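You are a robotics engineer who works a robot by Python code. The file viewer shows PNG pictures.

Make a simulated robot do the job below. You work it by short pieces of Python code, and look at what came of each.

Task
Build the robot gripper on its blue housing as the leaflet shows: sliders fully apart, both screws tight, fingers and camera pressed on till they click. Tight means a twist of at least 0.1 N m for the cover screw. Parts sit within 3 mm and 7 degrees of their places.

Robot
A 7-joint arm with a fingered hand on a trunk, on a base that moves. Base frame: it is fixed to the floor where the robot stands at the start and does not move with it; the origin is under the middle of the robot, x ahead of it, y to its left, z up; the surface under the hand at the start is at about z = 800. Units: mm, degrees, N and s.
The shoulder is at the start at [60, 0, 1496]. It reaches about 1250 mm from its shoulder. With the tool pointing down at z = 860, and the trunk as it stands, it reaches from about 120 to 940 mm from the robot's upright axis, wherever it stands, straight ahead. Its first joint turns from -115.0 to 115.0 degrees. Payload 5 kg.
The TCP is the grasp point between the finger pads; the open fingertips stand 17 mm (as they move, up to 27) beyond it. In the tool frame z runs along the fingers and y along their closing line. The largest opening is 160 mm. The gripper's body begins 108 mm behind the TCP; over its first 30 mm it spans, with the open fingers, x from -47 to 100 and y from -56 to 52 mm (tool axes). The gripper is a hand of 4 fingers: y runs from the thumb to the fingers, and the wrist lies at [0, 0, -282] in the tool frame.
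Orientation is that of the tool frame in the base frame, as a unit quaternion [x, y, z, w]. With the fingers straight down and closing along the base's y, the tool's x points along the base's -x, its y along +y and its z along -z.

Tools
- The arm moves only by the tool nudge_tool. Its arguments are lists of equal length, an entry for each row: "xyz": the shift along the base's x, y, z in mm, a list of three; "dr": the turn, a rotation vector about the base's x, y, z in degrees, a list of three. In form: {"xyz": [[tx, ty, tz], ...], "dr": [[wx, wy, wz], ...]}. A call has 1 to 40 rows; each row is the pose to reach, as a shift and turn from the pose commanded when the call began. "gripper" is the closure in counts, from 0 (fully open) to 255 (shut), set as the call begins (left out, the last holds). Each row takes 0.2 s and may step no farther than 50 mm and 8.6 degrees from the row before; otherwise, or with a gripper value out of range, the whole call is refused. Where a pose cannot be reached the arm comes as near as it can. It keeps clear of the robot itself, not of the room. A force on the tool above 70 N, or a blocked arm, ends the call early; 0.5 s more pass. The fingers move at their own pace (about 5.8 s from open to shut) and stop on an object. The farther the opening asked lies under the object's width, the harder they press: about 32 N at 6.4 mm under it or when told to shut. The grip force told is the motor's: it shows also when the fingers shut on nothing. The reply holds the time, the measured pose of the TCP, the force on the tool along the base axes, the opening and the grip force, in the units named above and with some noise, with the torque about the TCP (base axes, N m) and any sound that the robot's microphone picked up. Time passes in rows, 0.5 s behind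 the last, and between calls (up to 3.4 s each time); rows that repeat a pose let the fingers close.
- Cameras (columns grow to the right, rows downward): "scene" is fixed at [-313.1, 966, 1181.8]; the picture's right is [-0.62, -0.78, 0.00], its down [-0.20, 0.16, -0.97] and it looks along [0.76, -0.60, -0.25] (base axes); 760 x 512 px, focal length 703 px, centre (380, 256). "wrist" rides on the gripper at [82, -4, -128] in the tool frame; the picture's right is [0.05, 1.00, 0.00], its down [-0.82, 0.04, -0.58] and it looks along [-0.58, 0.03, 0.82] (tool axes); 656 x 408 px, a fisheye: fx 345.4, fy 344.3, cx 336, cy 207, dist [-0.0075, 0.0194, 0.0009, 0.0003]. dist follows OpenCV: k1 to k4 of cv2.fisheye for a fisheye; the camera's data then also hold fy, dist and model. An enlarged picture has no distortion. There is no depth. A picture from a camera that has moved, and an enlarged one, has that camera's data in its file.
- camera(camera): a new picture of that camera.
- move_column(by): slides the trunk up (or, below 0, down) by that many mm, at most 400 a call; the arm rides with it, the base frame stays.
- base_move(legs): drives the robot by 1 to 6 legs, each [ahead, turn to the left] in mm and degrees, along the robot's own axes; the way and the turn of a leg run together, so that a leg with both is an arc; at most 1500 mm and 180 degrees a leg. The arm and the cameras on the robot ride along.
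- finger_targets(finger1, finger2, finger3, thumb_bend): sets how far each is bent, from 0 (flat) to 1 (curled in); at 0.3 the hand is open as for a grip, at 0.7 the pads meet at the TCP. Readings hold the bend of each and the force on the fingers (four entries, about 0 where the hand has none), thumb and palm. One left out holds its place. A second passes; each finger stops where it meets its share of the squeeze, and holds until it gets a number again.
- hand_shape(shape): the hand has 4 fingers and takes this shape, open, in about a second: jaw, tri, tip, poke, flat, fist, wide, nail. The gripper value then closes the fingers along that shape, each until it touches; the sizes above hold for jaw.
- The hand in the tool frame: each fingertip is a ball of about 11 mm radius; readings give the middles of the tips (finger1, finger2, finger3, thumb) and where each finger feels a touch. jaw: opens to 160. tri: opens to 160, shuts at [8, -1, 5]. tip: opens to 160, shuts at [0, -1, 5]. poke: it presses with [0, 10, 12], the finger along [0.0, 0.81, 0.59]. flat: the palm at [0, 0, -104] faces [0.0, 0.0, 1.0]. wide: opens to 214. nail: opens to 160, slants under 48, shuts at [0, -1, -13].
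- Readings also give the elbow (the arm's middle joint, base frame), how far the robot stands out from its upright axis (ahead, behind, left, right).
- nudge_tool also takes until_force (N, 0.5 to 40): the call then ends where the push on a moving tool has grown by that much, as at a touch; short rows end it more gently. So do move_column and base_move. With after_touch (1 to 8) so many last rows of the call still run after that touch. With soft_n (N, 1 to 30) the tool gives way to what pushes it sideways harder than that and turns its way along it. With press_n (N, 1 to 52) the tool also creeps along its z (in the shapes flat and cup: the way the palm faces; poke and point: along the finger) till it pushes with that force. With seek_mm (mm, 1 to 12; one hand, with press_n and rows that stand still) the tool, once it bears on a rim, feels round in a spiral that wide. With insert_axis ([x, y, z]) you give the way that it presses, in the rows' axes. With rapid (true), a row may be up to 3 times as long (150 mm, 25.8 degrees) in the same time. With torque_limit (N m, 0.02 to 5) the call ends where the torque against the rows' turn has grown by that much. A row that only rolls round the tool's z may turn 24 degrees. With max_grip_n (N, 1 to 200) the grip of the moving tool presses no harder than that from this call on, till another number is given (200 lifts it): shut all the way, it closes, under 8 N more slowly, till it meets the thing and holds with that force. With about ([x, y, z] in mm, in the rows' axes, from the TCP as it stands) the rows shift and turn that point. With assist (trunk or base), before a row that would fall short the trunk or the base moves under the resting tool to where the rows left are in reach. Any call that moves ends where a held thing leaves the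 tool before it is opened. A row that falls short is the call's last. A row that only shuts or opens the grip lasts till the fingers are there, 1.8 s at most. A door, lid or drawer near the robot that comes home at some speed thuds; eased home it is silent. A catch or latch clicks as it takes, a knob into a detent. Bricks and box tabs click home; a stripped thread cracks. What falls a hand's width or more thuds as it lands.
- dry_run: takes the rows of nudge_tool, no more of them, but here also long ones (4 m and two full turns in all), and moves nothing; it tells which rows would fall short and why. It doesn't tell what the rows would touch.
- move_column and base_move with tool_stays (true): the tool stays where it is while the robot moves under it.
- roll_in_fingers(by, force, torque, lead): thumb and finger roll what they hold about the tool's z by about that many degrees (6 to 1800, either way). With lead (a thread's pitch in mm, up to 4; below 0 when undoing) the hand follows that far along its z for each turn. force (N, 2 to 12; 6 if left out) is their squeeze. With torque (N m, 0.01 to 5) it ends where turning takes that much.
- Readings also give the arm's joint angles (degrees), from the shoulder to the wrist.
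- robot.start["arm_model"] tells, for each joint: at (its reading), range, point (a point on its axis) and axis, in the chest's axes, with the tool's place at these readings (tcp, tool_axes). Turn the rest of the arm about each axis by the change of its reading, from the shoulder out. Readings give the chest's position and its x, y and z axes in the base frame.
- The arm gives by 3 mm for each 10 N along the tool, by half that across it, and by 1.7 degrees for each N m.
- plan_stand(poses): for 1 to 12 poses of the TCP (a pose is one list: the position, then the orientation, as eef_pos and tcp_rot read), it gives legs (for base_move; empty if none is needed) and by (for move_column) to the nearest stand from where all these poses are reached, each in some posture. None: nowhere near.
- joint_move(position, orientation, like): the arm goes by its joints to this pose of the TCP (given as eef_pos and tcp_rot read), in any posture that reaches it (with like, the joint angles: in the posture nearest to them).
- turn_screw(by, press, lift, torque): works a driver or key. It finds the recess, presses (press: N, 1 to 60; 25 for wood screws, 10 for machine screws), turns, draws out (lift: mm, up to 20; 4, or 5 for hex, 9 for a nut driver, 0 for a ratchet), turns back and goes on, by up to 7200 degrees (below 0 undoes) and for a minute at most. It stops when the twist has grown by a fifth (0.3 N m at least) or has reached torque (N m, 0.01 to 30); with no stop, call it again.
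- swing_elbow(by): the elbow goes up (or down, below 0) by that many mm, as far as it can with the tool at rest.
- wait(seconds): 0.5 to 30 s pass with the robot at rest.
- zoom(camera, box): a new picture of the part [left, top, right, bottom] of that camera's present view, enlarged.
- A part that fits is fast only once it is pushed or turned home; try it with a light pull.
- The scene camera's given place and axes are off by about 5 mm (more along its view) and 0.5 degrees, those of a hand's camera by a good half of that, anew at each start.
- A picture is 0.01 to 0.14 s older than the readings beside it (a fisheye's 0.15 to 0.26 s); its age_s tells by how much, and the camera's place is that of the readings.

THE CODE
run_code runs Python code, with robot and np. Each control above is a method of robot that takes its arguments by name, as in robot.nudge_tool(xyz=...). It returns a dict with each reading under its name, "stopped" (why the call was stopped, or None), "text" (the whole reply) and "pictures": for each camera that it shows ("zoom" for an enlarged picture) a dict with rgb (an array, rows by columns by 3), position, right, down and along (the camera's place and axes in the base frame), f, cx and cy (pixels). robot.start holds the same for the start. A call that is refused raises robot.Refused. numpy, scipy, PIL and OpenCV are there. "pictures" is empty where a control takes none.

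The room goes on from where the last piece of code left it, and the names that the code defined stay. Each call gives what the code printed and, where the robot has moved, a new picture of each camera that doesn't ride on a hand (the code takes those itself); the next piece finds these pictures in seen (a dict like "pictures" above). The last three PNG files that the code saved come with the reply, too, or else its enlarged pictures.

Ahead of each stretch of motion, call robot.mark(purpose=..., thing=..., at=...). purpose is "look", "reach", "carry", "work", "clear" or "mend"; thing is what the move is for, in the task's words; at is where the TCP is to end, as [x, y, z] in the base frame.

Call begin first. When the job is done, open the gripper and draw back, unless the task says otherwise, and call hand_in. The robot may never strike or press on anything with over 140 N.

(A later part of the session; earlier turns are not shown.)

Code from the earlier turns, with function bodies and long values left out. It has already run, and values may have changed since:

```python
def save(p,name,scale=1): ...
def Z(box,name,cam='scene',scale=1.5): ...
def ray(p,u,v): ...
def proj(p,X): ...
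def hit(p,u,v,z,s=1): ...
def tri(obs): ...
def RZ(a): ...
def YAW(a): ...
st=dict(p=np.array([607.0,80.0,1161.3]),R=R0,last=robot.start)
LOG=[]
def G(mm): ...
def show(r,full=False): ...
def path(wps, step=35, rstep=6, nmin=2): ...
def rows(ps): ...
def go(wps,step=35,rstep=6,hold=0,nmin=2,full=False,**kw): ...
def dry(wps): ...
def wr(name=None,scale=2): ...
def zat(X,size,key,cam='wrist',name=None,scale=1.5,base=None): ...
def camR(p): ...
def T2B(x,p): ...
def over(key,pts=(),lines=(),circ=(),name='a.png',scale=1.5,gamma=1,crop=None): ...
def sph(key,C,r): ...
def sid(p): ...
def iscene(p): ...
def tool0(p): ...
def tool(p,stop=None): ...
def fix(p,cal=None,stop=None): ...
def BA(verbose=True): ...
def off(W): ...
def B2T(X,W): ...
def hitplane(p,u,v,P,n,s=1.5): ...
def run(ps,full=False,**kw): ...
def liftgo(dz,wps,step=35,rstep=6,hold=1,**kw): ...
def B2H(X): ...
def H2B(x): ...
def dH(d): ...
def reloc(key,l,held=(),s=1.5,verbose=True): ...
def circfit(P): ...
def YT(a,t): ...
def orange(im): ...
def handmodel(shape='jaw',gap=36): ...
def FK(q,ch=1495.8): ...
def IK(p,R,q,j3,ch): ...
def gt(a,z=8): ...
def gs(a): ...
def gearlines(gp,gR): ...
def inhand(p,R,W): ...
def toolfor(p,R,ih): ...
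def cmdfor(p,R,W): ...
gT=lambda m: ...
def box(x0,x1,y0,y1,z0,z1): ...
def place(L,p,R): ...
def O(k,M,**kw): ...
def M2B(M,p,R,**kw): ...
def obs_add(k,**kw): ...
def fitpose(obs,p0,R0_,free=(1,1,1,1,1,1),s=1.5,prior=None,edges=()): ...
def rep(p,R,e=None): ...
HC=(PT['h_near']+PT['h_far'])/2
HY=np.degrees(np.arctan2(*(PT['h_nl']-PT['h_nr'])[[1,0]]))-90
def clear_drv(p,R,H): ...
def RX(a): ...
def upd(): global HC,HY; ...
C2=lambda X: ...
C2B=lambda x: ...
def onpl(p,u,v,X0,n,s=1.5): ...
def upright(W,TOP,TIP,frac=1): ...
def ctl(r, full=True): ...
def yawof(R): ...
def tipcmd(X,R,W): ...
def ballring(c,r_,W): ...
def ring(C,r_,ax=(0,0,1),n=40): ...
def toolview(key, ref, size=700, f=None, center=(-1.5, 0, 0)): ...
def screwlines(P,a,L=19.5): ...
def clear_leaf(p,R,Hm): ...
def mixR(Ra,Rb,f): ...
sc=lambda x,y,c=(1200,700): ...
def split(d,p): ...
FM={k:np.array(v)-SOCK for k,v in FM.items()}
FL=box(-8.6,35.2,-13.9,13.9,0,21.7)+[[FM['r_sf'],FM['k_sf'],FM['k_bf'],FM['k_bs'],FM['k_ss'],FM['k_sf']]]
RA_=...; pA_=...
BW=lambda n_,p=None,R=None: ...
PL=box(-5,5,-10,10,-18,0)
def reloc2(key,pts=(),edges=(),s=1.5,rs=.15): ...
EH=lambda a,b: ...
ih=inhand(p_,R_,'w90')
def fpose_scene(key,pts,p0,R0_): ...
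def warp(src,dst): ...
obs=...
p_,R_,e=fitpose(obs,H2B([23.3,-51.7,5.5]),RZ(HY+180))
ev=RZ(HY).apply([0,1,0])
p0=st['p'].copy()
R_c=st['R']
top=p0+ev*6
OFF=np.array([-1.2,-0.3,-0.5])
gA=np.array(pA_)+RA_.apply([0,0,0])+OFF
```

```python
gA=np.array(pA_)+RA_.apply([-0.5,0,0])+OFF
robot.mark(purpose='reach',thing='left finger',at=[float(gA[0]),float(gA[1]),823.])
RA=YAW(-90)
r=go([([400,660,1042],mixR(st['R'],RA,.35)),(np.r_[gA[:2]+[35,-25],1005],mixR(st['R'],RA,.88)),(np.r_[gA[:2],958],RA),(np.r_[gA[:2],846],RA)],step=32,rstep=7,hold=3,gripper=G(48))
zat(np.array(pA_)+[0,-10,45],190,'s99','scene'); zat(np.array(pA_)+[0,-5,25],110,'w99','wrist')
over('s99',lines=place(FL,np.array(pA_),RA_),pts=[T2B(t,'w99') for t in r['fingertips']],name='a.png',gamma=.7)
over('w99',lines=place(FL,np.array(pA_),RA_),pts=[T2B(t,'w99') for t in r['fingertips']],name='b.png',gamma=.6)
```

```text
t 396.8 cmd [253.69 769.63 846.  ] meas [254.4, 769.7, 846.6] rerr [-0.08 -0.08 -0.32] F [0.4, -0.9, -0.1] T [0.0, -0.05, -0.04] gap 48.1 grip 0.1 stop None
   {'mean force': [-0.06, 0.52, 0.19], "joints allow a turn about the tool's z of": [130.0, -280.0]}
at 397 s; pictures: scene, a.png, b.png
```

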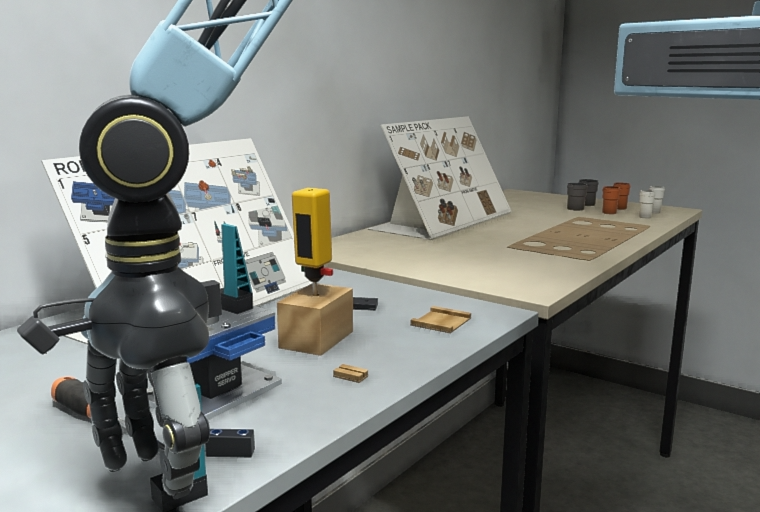

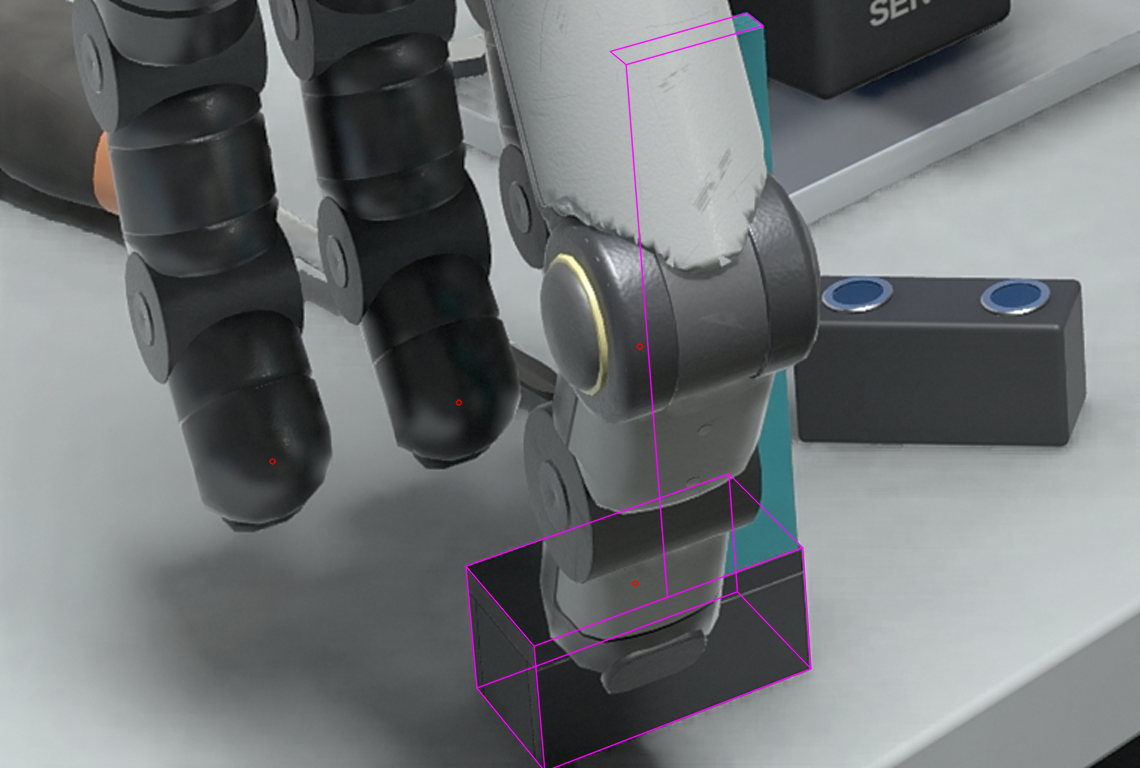

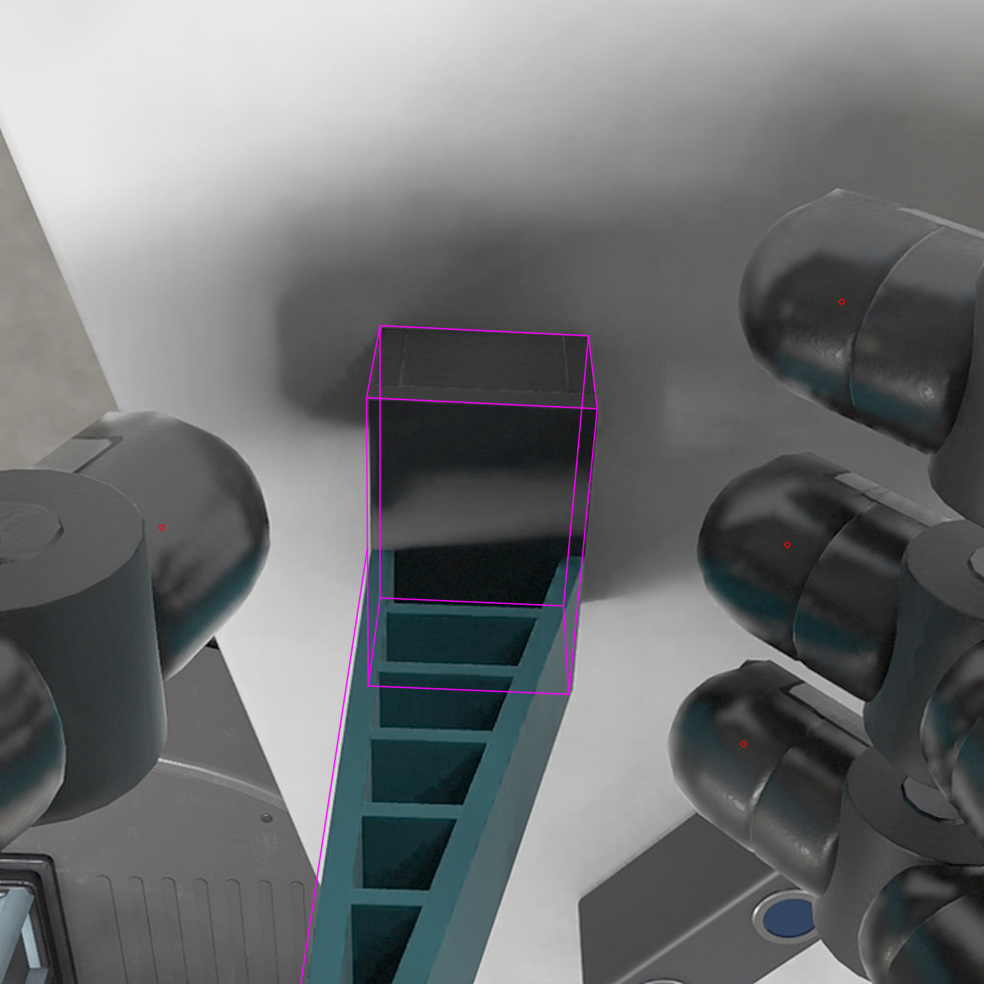

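```python
zat([297.6,682.6,815],80,'w99_cam','wrist',name='c.png')
print(B2T(pA_,'w99'),tool('w99')[0])
pc,Rc=cmdfor(np.r_[np.array(pA_[:2])+RA_.apply([-0.3,0,0])[:2],823.4],YAW(-90),'w99'); print(pc,yawof(Rc))
p0=st['p'].copy()
r=run([(p0+(pc-p0)*f,Rc) for f in (.3,.62,.87,1,1)],gripper=G(37))
print(r['fingertips'],r['finger forces'])
if r['stopped'] is None and abs(r['wrist_force'][2])<2:
    r=robot.finger_targets(finger2=0.72,thumb_bend=0.72); show(r,True)
zat(np.array(pA_)+[0,-10,45],190,'s100','scene'); zat(np.array(pA_)+[0,-5,25],110,'w100','wrist')
over('s100',lines=place(FL,np.array(pA_),RA_),name='a.png',gamma=.7)
over('w100',lines=place(FL,np.array(pA_),RA_),name='b.png',gamma=.6)
```

```text
[ 0.04 -0.99 43.87] [255.85 769.41 845.15]
[252.73 769.95 824.25] -89.7606432213226
t 398.1 cmd [252.73 769.95 824.25] meas [253.3, 769.7, 824.3] rerr [ 0.05 -0.12 -0.56] F [0.9, 0.9, 0.0] T [0.0, 0.01, 0.0] gap 36.8 grip 0.1 stop None
   {"joints allow a turn about the tool's z of": [130.0, -280.0]}
[[29.7, 29.8, 6.0], [0.3, 29.2, 6.5], [-30.2, 29.0, 5.5], [-0.1, -30.3, 3.9]] [0.0, 0.1, 0.0, 0.0, 0.1, 0.0]
t 399.3 cmd [252.73 769.95 824.25] meas [252.5, 771.1, 828.1] rerr [ 0.05 -0.28 -0.4 ] F [-0.9, -0.5, 4.9] T [-0.03, -0.07, 0.03] gap 32.5 grip 23.3 stop None
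   {'mean force': [-0.9, 0.13, 3.2], 'touch': [None, [0.0, 29.8, 9.2], [-30.3, 28.0, 7.1], [-0.4, 2.5, 4.8]]}
time: 399.3
eef_pos: [252.5, 771.1, 828.1]
tcp_rot: [0.708, 0.706, 0.002, 0.001]
wrist_force: [-0.9, -0.5, 4.9]
mean force: [-0.9, 0.13, 3.2]
torque: [-0.03, -0.07, 0.03]
finger_gap: 32.5
grasp_force: 23.3
shape: fingers
bend: [0.61, 0.56, 0.57, 0.73]
finger forces: [0.0, 16.6, 5.3, 0.0, 24.5, 0.0]
fingertips: [[29.7, 29.8, 6.0], [0.0, 37.1, 11.1], [-30.5, 37.8, 8.4], [-0.2, -7.6, 1.9]]
touch: [-, [0.0, 29.8, 9.2], [-30.3, 28.0, 7.1], [-0.4, 2.5, 4.8]]
joint angles: [-78.8, 72.2, -4.7, 72.1, 7.4, 35.8, 71.5]
elbow: [155.4, 478.2, 1457.5]
trunk travel left (down, up): [-701.0, 289.0]
robot x, y, heading: [0.7, -1.3, -0.1]
stands out: [331.0, 310.0, 876.0, 350.0]
chest position: [-0.0, 0.4, 1347.2]
chest axes: [[1.0, 0.0001, 0.0001], [-0.0001, 1.0, -0.0002], [-0.0001, 0.0002, 1.0]]
at 399 s; pictures: scene, c.png, a.png, b.png
```

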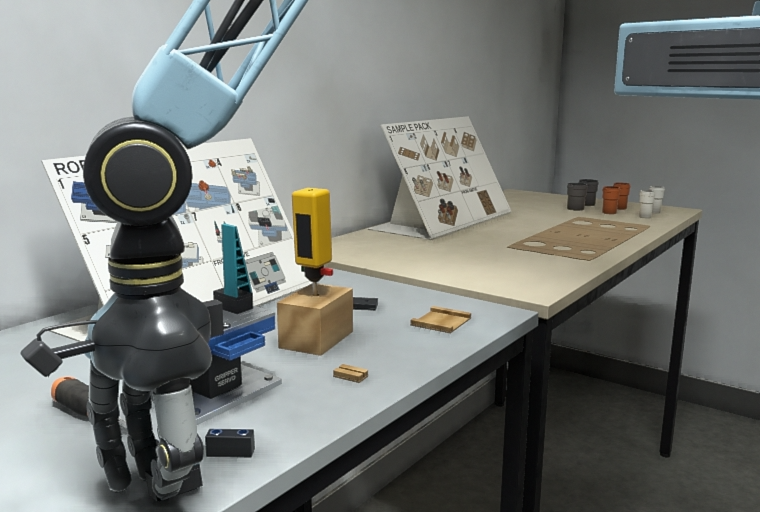

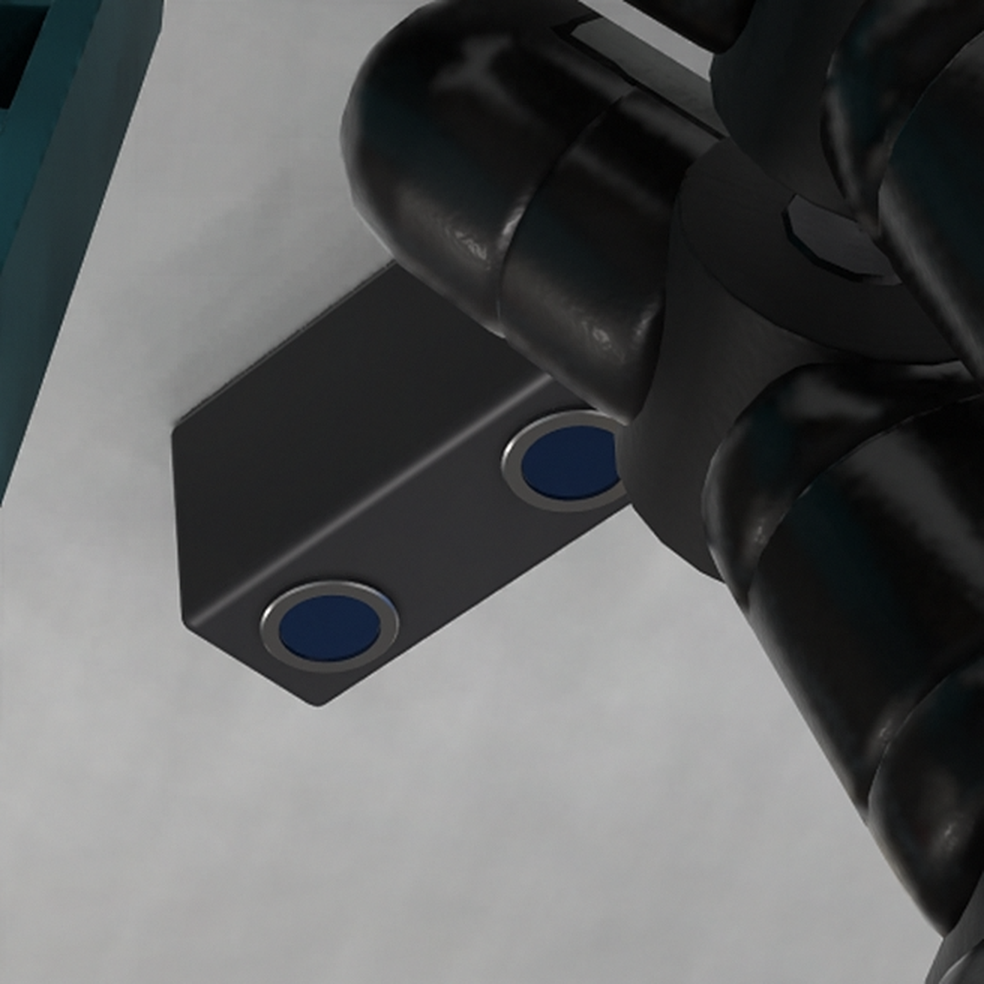

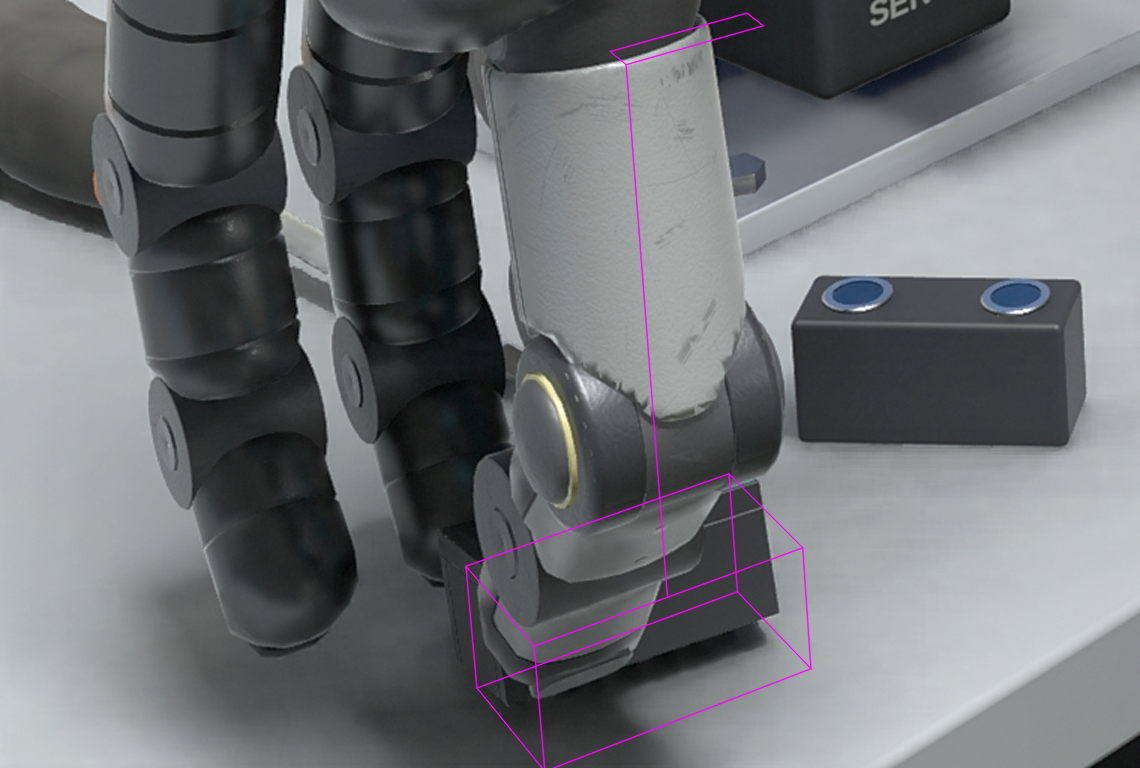

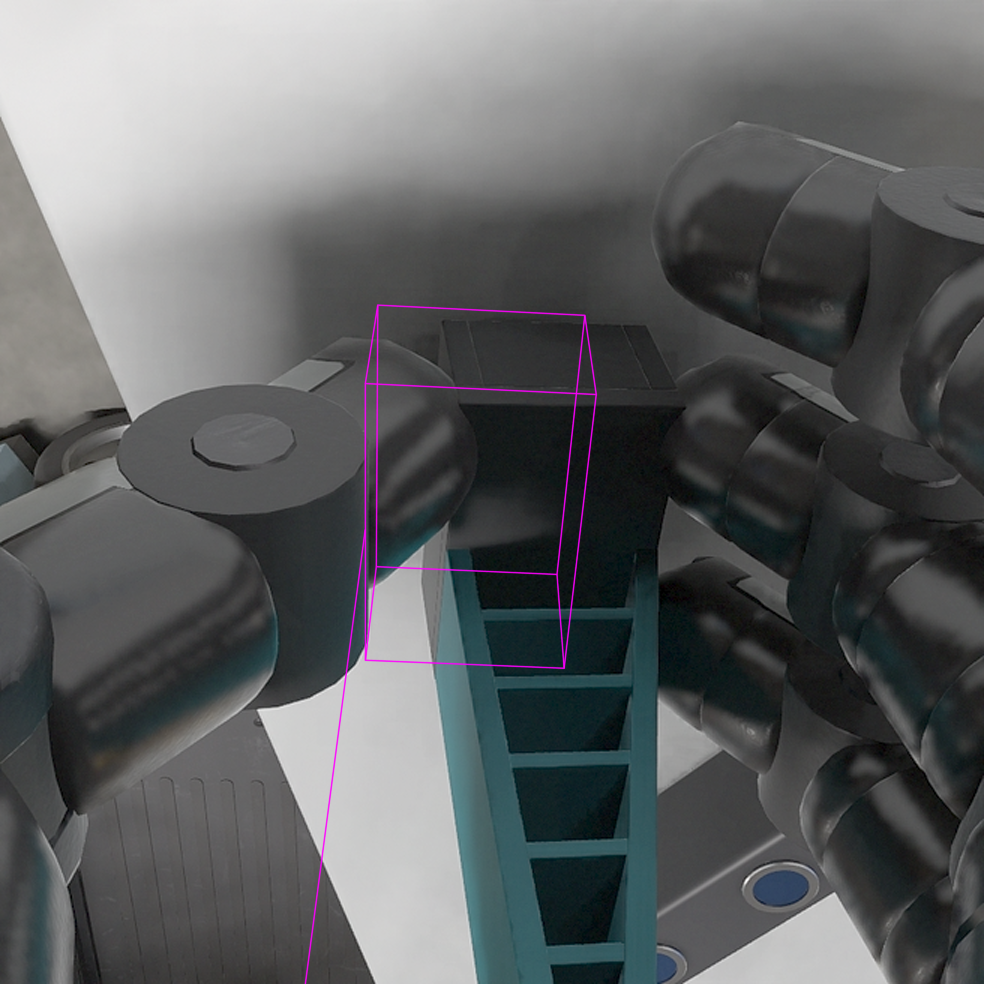

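```python
zat(np.array(pA_)+[12,-12,50],170,'w100b','wrist')
obs=O('w100',FM,b_sf=(442,321),b_ss=(648,326),t_sf=(460,404),t_ss=(686,407))+O('s100',FM,b_bf=(779,614),t_bf=(759,482),t_ss=(439,531))
p_,R_,e=fitpose(obs,np.array(pA_),RA_); print(p_,(RA_.inv()*R_).as_euler('ZYX',degrees=True),e)
ihA=inhand(p_,R_,'w100'); print(ihA[0],ihA[1].as_euler('ZYX',degrees=True))
for t in r['fingertips']: print('tip',R_.inv().apply(T2B(t,'w100')-p_))
for t in r['touch']:
    if t: print('touch',R_.inv().apply(T2B(t,'w100')-p_))
for k in ('b_sf','b_ss','b_bf','b_bs'): print(k,p_+R_.apply(FM[k]))
over('w100b',lines=place(FL,p_,R_),name='a.png',gamma=.6)
over('w100',lines=place(FL,p_,R_),name='b.png',gamma=.6)
```

```text
Traceback (most recent call last):
  File "code182", line 2, in <module>
    zat(np.array(pA_)+[12,-12,50],170,'w100b','wrist')
    ~~~^^^^^^^^^^^^^^^^^^^^^^^^^^^^^^^^^^^^^^^^^^^^^^^
  File "code11", line 8, in zat
    p=robot.zoom(camera=cam,box=[int(round(u-h)),int(round(v-hv)),int(round(u+h)),int(round(v+hv))])['pictures']['zoom']
      ~~~~~~~~~~^^^^^^^^^^^^^^^^^^^^^^^^^^^^^^^^^^^^^^^^^^^^^^^^^^^^^^^^^^^^^^^^^^^^^^^^^^^^^^^^^^^^
Refused: -4 is not a number from 0 to 408
at 399 s; pictures: none, as the robot has not moved
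```

```python
zat(np.array(pA_)+[12,-15,55],130,'w100b','wrist')
obs=O('w100',FM,b_sf=(442,321),b_ss=(648,326),t_sf=(460,404),t_ss=(686,407))+O('s100',FM,b_bf=(779,614),t_bf=(759,482),t_ss=(439,531))
p_,R_,e=fitpose(obs,np.array(pA_),RA_); print(p_,(RA_.inv()*R_).as_euler('ZYX',degrees=True),e)
ihA=inhand(p_,R_,'w100'); print(ihA[0],ihA[1].as_euler('ZYX',degrees=True))
for t in r['fingertips']: print('tip',R_.inv().apply(T2B(t,'w100')-p_))
for t in r['touch']:
    if t: print('touch',R_.inv().apply(T2B(t,'w100')-p_))
for k in ('b_sf','b_ss','b_bf','b_bs'): print(k,p_+R_.apply(FM[k]))
over('w100b',lines=place(FL,p_,R_),name='a.png',gamma=.6)
over('w100',lines=place(FL,p_,R_),name='b.png',gamma=.6)
```

```text
[262.81 769.93 805.52] [-2.1  -1.72 -8.31] [0.33 0.28 0.46 0.8  0.75 0.83 0.87]
[-0.19  8.79 23.09] [-178.      1.82  171.5 ]
tip [-30.04  17.06  20.81]
tip [-0.79 26.19 16.08]
tip [29.74 27.68 18.05]
tip [  1.26 -19.33  18.51]
touch [-0.48 18.7  16.87]
touch [29.92 17.8  17.88]
touch [ 1.01 -8.92 17.14]
b_sf [249.38 779.08 807.27]
b_ss [276.86 777.96 803.26]
b_bf [247.79 735.33 808.59]
b_bs [275.27 734.21 804.57]
at 399 s; pictures: a.png, b.png
```

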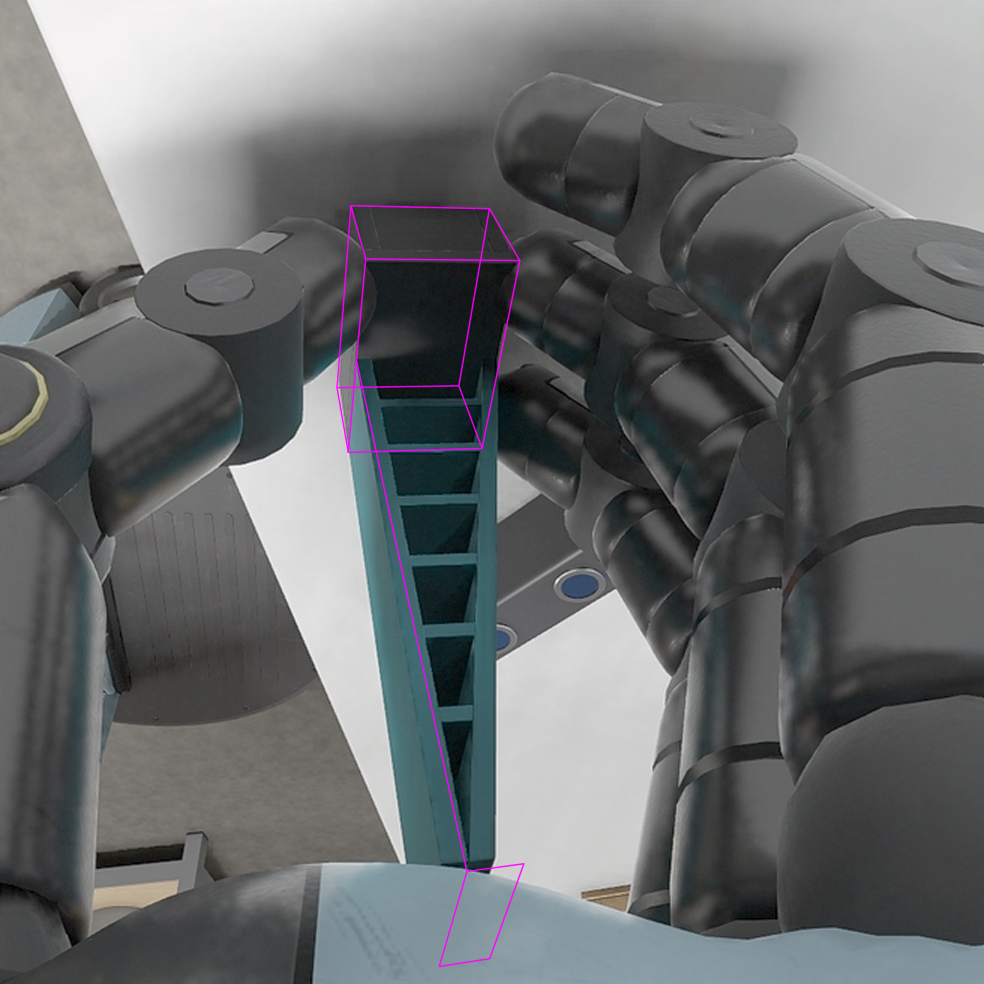

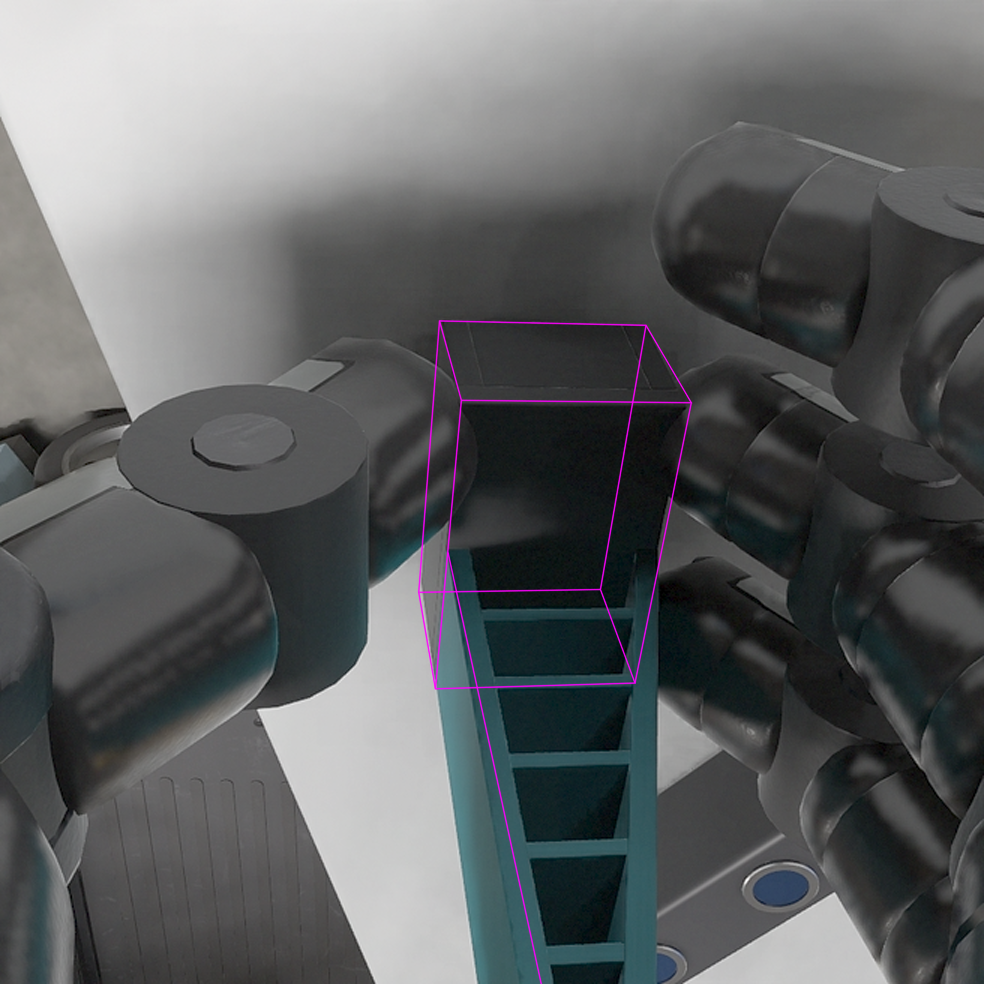

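```python
zat(T2B([0,-40,-50],'w100'),100,'w100t','wrist',name='a.png')
zat(T2B([0,0,-70],'w100'),330,'s100h','scene',name='b.png')
pT=H2B([-23.6,51.8,5.8]); tT,RT=toolfor(pT,RZ(HY),ihA)
# the right blade, carried into the present hand pose
t0,R0c=tool('w100'); Rm=R0c*RT.inv()
pBn=H2B([23.3,-52.2,5.8]); RBn=RZ(HY+180)
pBv=t0+Rm.apply(pBn-tT); RBv=Rm*RBn
BL=FL+[[(34.6,-13.8,21.7),(34.6,-13.8,111.5)],[(34.6,13.8,21.7),(34.6,-7.8,111.5)]]
over('s100h',lines=place(BL,pBv,RBv),name='b.png',gamma=.7)
for k in ('k_sf','k_bf','r_sf','t_bf'): print(k,RT.inv().apply(pBn+RBn.apply(FM[k])-tT))
wr('c.png')
```

```text
k_sf [ -27.9   -64.93 -101.54]
k_bf [  -6.02  -64.17 -100.85]
r_sf [-30.25 -78.18 -12.96]
t_bf [ -7.78 -77.42 -12.05]
at 399 s; pictures: a.png, b.png, c.png
```

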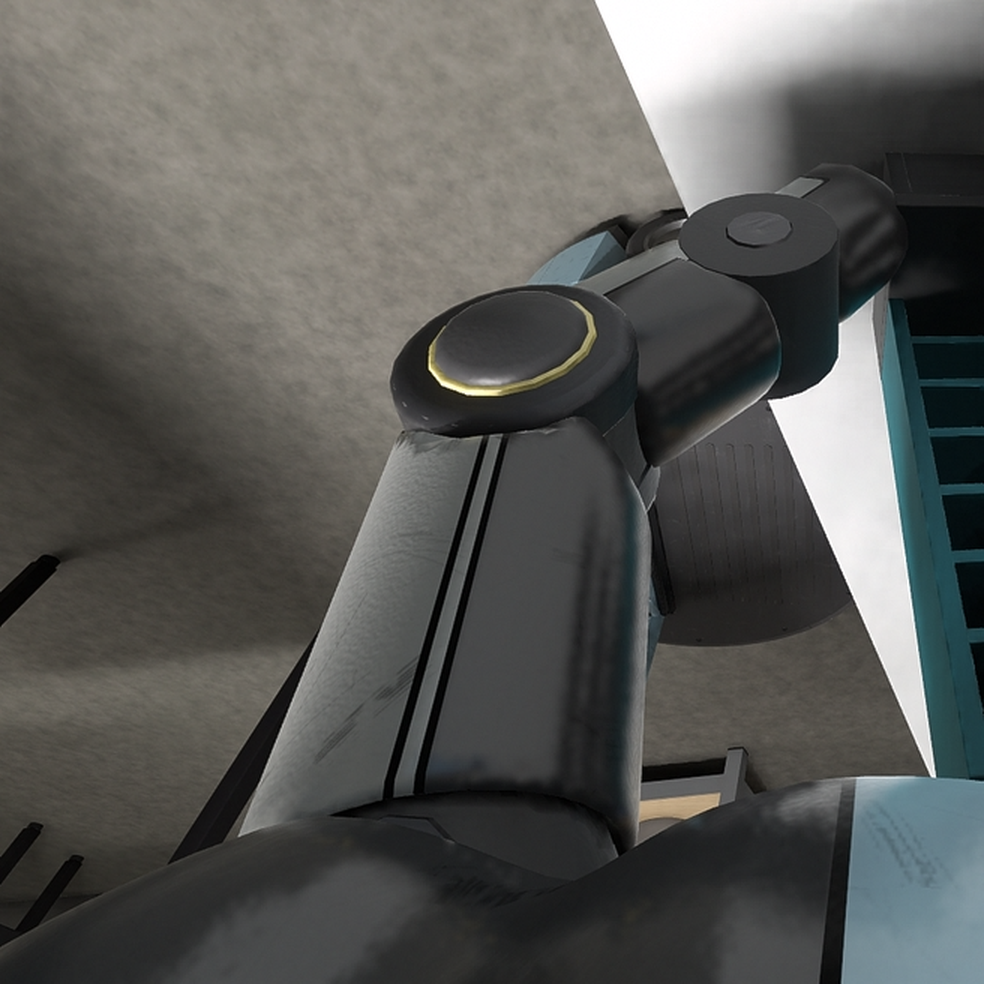

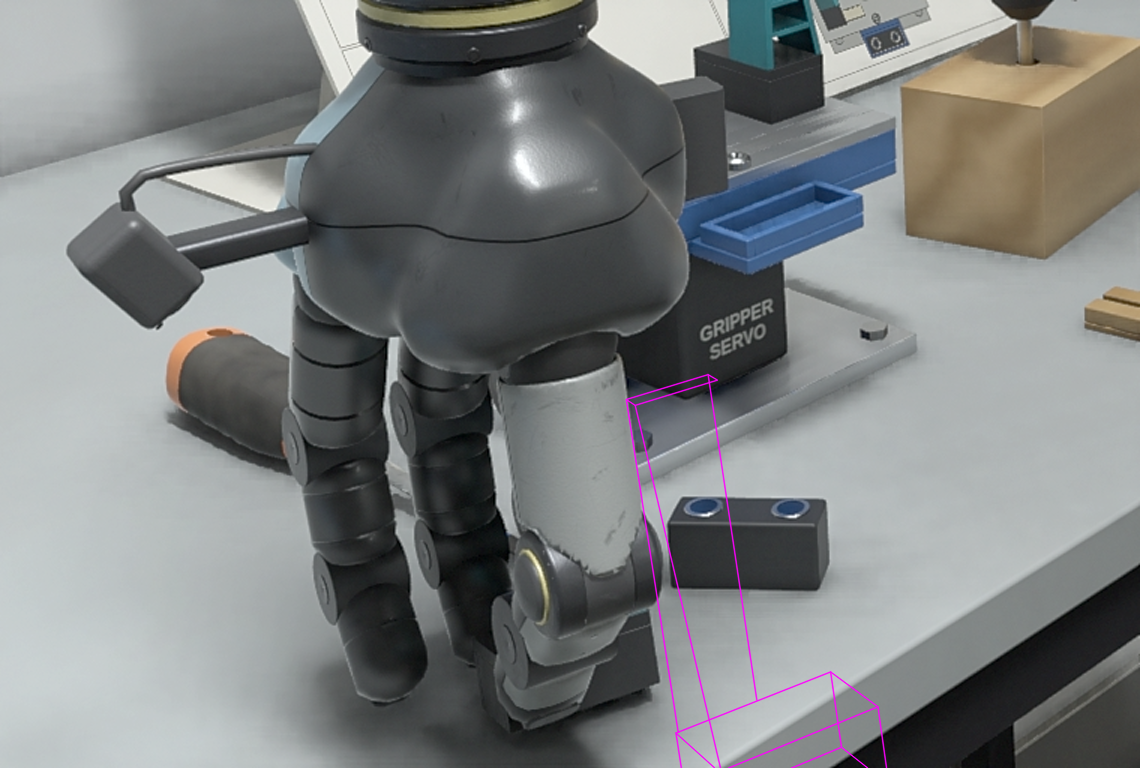

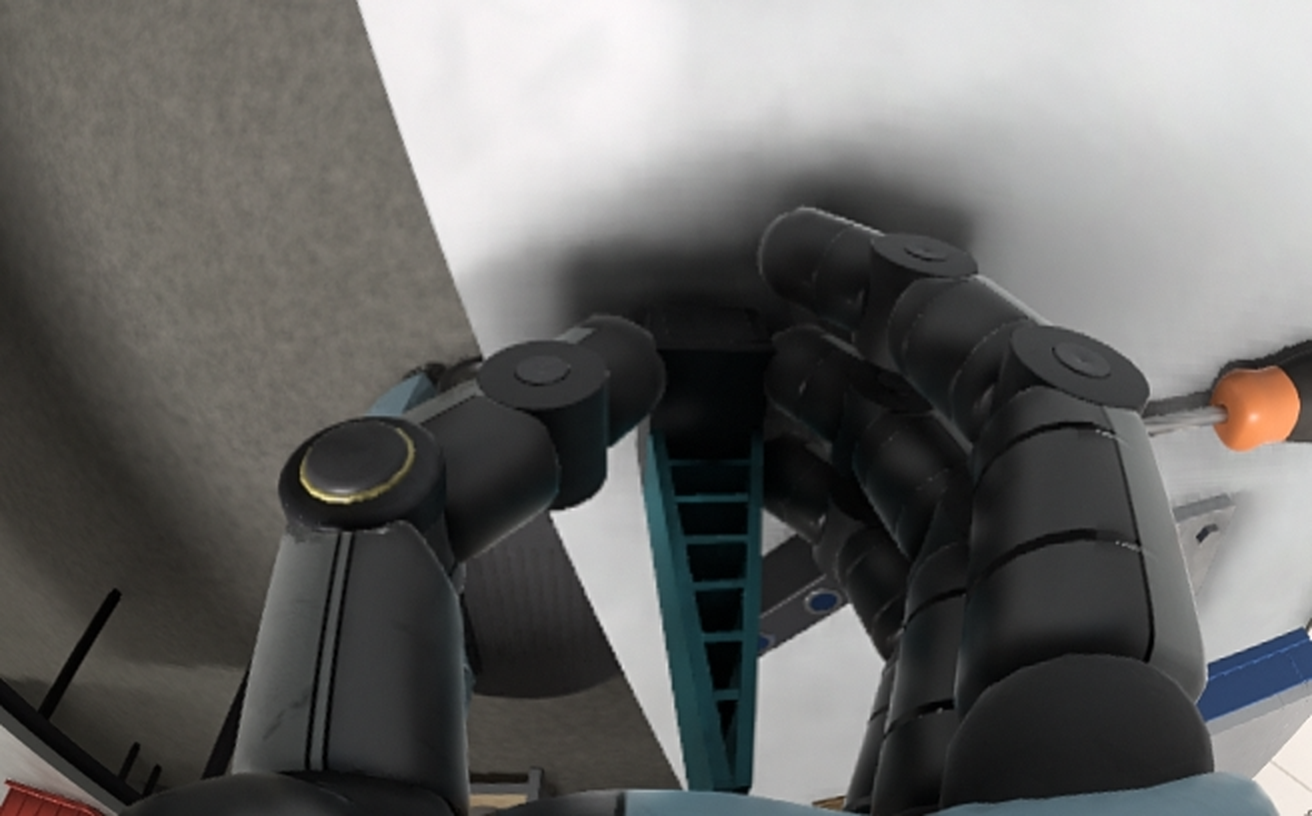

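```python
X,e=tri([(fix('w100t'),512,343,1.5),(fix('s100h'),533,587,1.5)]); print(B2T(X,'w100'),e)
X,e=tri([(fix('w100t'),759,228,1.5),(fix('s100h'),508,645,1.5)]); print(B2T(X,'w100'),e)
nx=R0c.apply([1,0,0])
for (u,v,x) in [(390,385,13),(637,350,13),(397,437,8),(240,835,8),(645,500,0),(636,830,0)]:
    print((u,v),B2T(onpl(fix('w100t'),u,v,T2B([x,0,0],'w100'),nx),'w100'))
```

```text
[ 15.57 -49.34 -49.84] [0.64, 0.64]
[ 14.78 -23.22 -19.45] [0.03, 0.03]
(390, 385) [ 13.   -61.71 -56.55]
(637, 350) [ 13.   -34.57 -48.11]
(397, 437) [  8.   -60.51 -60.21]
(240, 835) [   8.    -50.95 -102.33]
(645, 500) [  0.   -31.59 -61.64]
(636, 830) [ -0.   -22.46 -98.23]
at 399 s; pictures: none, as the robot has not moved
```

```python
def hand2(ty=-14,fy=31,kn=-49):
    S_=[]
    def link(a,b,r):
        for f in np.linspace(0,1,6): S_.append(np.r_[np.array(a)*(1-f)+np.array(b)*f,r])
    for x in (-30,0,30):
        J=[(x,42,-105),(x,62,-58),(x,fy+20,-14),(x,fy,8)]
        for a,b in zip(J[:-1],J[1:]): link(a,b,13)
    for x in (-4,4):
        J=[(x,-35,-110),(x,kn,-50),(x,ty-10,-19.5),(x,ty,4)]
        for a,b,r_ in zip(J[:-1],J[1:],(15,13,13)): link(a,b,r_)
    for x in np.linspace(-40,40,7):
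        for y in np.linspace(-47,45,7):
            for z in np.linspace(-157,-116,4): S_.append([x,y,z,10])
    link((0,0,-170),(0,0,-250),38); S_.append([0,0,-282,58]); link((50,-4,-128),(88,-4,-135),20)
    return np.array(S_,float)
def dbox(X,rad,lo,hi):
    lo,hi=np.array(lo,float),np.array(hi,float); h=RZ(-HY).apply(X-HC)
    return round(float((np.linalg.norm(np.maximum(0,np.maximum(lo-h,h-hi)),axis=1)-rad).min()),1)
Hm=hand2()
FP=np.array([[x,y,z] for x in np.linspace(-8.6,35.2,8) for y in np.linspace(-13.9,13.9,6) for z in (0,21)])
tH,RH=toolfor(H2B([-23.6,52.3,22.7+10]),RZ(HY),ihA); cH=tH+OFF
print(cH,yawof(RH))
p0=st['p'].copy(); Rs=st['R']
wps=[(np.r_[p0[:2]+[15,-3],905],mixR(Rs,RH,.25)),(np.r_[cH[:2]+RZ(HY).apply([-55,55,0])[:2],968],mixR(Rs,RH,.75)),(cH+RZ(HY).apply([-10,16,14]),RH),(cH,RH)]
pre=[(p0+[0,0,z],Rs) for z in (6,18)]
st['p']=pre[-1][0]; ps=path(wps,28,7); st['p']=p0
psA=pre+ps+[ps[-1]]*3
for p,R in psA:
    X=p+R.apply(Hm[:,:3]); Y=p+R.apply(ihA[0]+ihA[1].apply(FP))
    print(p,round(yawof(R)),'hand-blade',dbox(X,Hm[:,3],(-12,-66,5),(11,-38,118)),'hand-hous',dbox(X,Hm[:,3],(-72,-75,-90),(42,75,5)),'part-hous',dbox(Y,0,(-72,-75,-90),(42,75,5)),'part-post',dbox(Y,0,(-28,42,0),(-18,62,22.7)))
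print(robot.dry_run(**rows(psA))['text'])
```

```text
[412.56 667.33 943.64] 17.112555661742263
[252.73 769.95 830.25] -90 hand-blade 181.8 hand-hous 53.8 part-hous 92.3 part-post 148.4
[252.73 769.95 842.25] -90 hand-blade 181.7 hand-hous 54.0 part-hous 92.3 part-post 143.7
[254.64 769.57 850.25] -86 hand-blade 181.7 hand-hous 55.5 part-hous 89.5 part-post 138.0
[258.46 768.8  866.25] -80 hand-blade 182.7 hand-hous 58.9 part-hous 84.7 part-post 128.0
[262.29 768.04 882.24] -73 hand-blade 183.5 hand-hous 62.6 part-hous 81.0 part-post 120.4
[266.11 767.27 898.24] -66 hand-blade 183.3 hand-hous 66.8 part-hous 78.5 part-post 115.6
[273.42 762.47 909.64] -59 hand-blade 179.0 hand-hous 64.2 part-hous 72.5 part-post 107.2
[283.29 754.72 917.67] -52 hand-blade 171.8 hand-hous 57.8 part-hous 62.9 part-post 95.8
[293.16 746.96 925.7 ] -46 hand-blade 162.2 hand-hous 54.0 part-hous 53.0 part-post 85.7
[303.02 739.21 933.73] -39 hand-blade 149.5 hand-hous 52.8 part-hous 43.6 part-post 75.8
[312.89 731.45 941.76] -32 hand-blade 135.0 hand-hous 53.2 part-hous 37.3 part-post 65.9
[322.76 723.7  949.79] -25 hand-blade 119.7 hand-hous 52.2 part-hous 37.3 part-post 56.2
[332.63 715.94 957.82] -18 hand-blade 106.5 hand-hous 51.1 part-hous 42.2 part-post 48.0
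[342.49 708.18 965.85] -12 hand-blade 96.2 hand-hous 53.9 part-hous 49.0 part-post 43.2
[355.14 701.27 966.07] -5 hand-blade 82.5 hand-hous 52.3 part-hous 49.0 part-post 35.4
[368.81 694.65 963.42] 2 hand-blade 66.2 hand-hous 49.6 part-hous 46.4 part-post 29.3
[382.47 688.04 960.78] 9 hand-blade 46.8 hand-hous 46.8 part-hous 44.0 part-post 26.4
[396.14 681.43 958.14] 16 hand-blade 29.2 hand-hous 44.1 part-hous 41.6 part-post 24.0
[406.93 672.56 949.34] 17 hand-blade 15.4 hand-hous 35.3 part-hous 32.9 part-post 15.2
[412.56 667.33 943.64] 17 hand-blade 8.0 hand-hous 29.6 part-hous 27.2 part-post 9.5
[412.56 667.33 943.64] 17 hand-blade 8.0 hand-hous 29.6 part-hous 27.2 part-post 9.5
[412.56 667.33 943.64] 17 hand-blade 8.0 hand-hous 29.6 part-hous 27.2 part-post 9.5
[412.56 667.33 943.64] 17 hand-blade 8.0 hand-hous 29.6 part-hous 27.2 part-post 9.5
every row is in reach
fingertips at the last pose, as now bent (base frame): [[375.0, 687.0, 944.0], [401.0, 704.0, 939.0], [430.0, 712.0, 941.0], [414.0, 661.0, 941.0]]
at 399 s; pictures: scene
```

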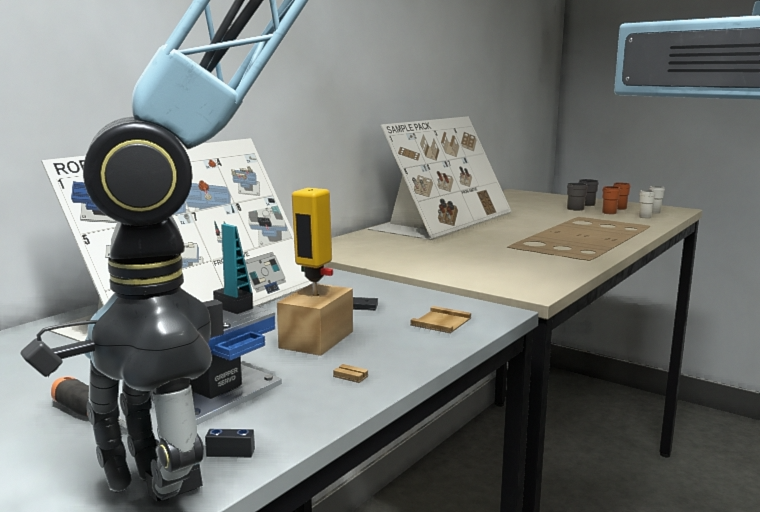

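```python
cE=cH+RZ(HY).apply([-1,2,0.5])
psA=psA[:-5]+[(cE+RZ(HY).apply([-4,6,6]),RH),(cE+RZ(HY).apply([-1,1.5,1.5]),RH)]+[(cE,RH)]*4
robot.mark(purpose='carry',thing='left finger',at=list(map(float,tT)))
r=run(psA,full=True)
zat(H2B([-10,45,45]),170,'s101','scene',name='a.png'); zat(H2B([-20,45,25]),130,'w101','wrist',name='b.png')
t1,R1=tool('w101'); p_=t1+R1.apply(ihA[0]); R_=R1*ihA[1]; rep(p_,R_)
pN=H2B([-23.4,51.9,22.7])
over('w101',lines=place(FL,p_,R_)+place(PL,pN,RZ(HY)),name='c.png',gamma=.6)
```

```text
t 404.2 cmd [411.08 669.   944.14] meas [409.9, 668.1, 943.1] rerr [-0.26  0.21 -0.49] F [1.3, -0.6, -0.2] T [0.0, 0.0, 0.01] gap 31.7 grip 21.3 stop None
   {'mean force': [-0.29, -0.05, -0.55], 'touch': [None, [-0.4, 30.3, 9.6], [-29.8, 27.1, 8.0], [-0.5, 1.8, 3.9]], "joints allow a turn about the tool's z of": [260.0, -170.0]}
time: 404.2
eef_pos: [409.9, 668.1, 943.1]
tcp_rot: [-0.145, 0.987, 0.07, -0.026]
wrist_force: [1.3, -0.6, -0.2]
mean force: [-0.29, -0.05, -0.55]
torque: [0.0, 0.0, 0.01]
finger_gap: 31.7
grasp_force: 21.3
shape: fingers
bend: [0.61, 0.56, 0.57, 0.73]
finger forces: [0.0, 16.6, 4.7, 0.0, 21.2, 0.0]
fingertips: [[29.7, 29.8, 6.0], [0.0, 37.1, 11.1], [-30.5, 37.8, 8.4], [-0.3, -7.3, 1.0]]
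touch: [-, [-0.4, 30.3, 9.6], [-29.8, 27.1, 8.0], [-0.5, 1.8, 3.9]]
joint angles: [-42.4, 60.1, 25.4, 89.7, -27.6, 31.8, -28.3]
elbow: [378.4, 317.6, 1560.5]
joints allow a turn about the tool's z of: [260.0, -170.0]
trunk travel left (down, up): [-701.0, 289.0]
robot x, y, heading: [0.7, -1.3, -0.1]
stands out: [492.0, 310.0, 750.0, 350.0]
chest position: [0.3, 0.7, 1347.2]
chest axes: [[1.0, 0.0, -0.0001], [0.0, 1.0, -0.0004], [0.0001, 0.0004, 1.0]]
[-25.12  53.96  33.12] [-0.41  0.22 -0.11]
at 404 s; pictures: scene, a.png, b.png, c.png
```

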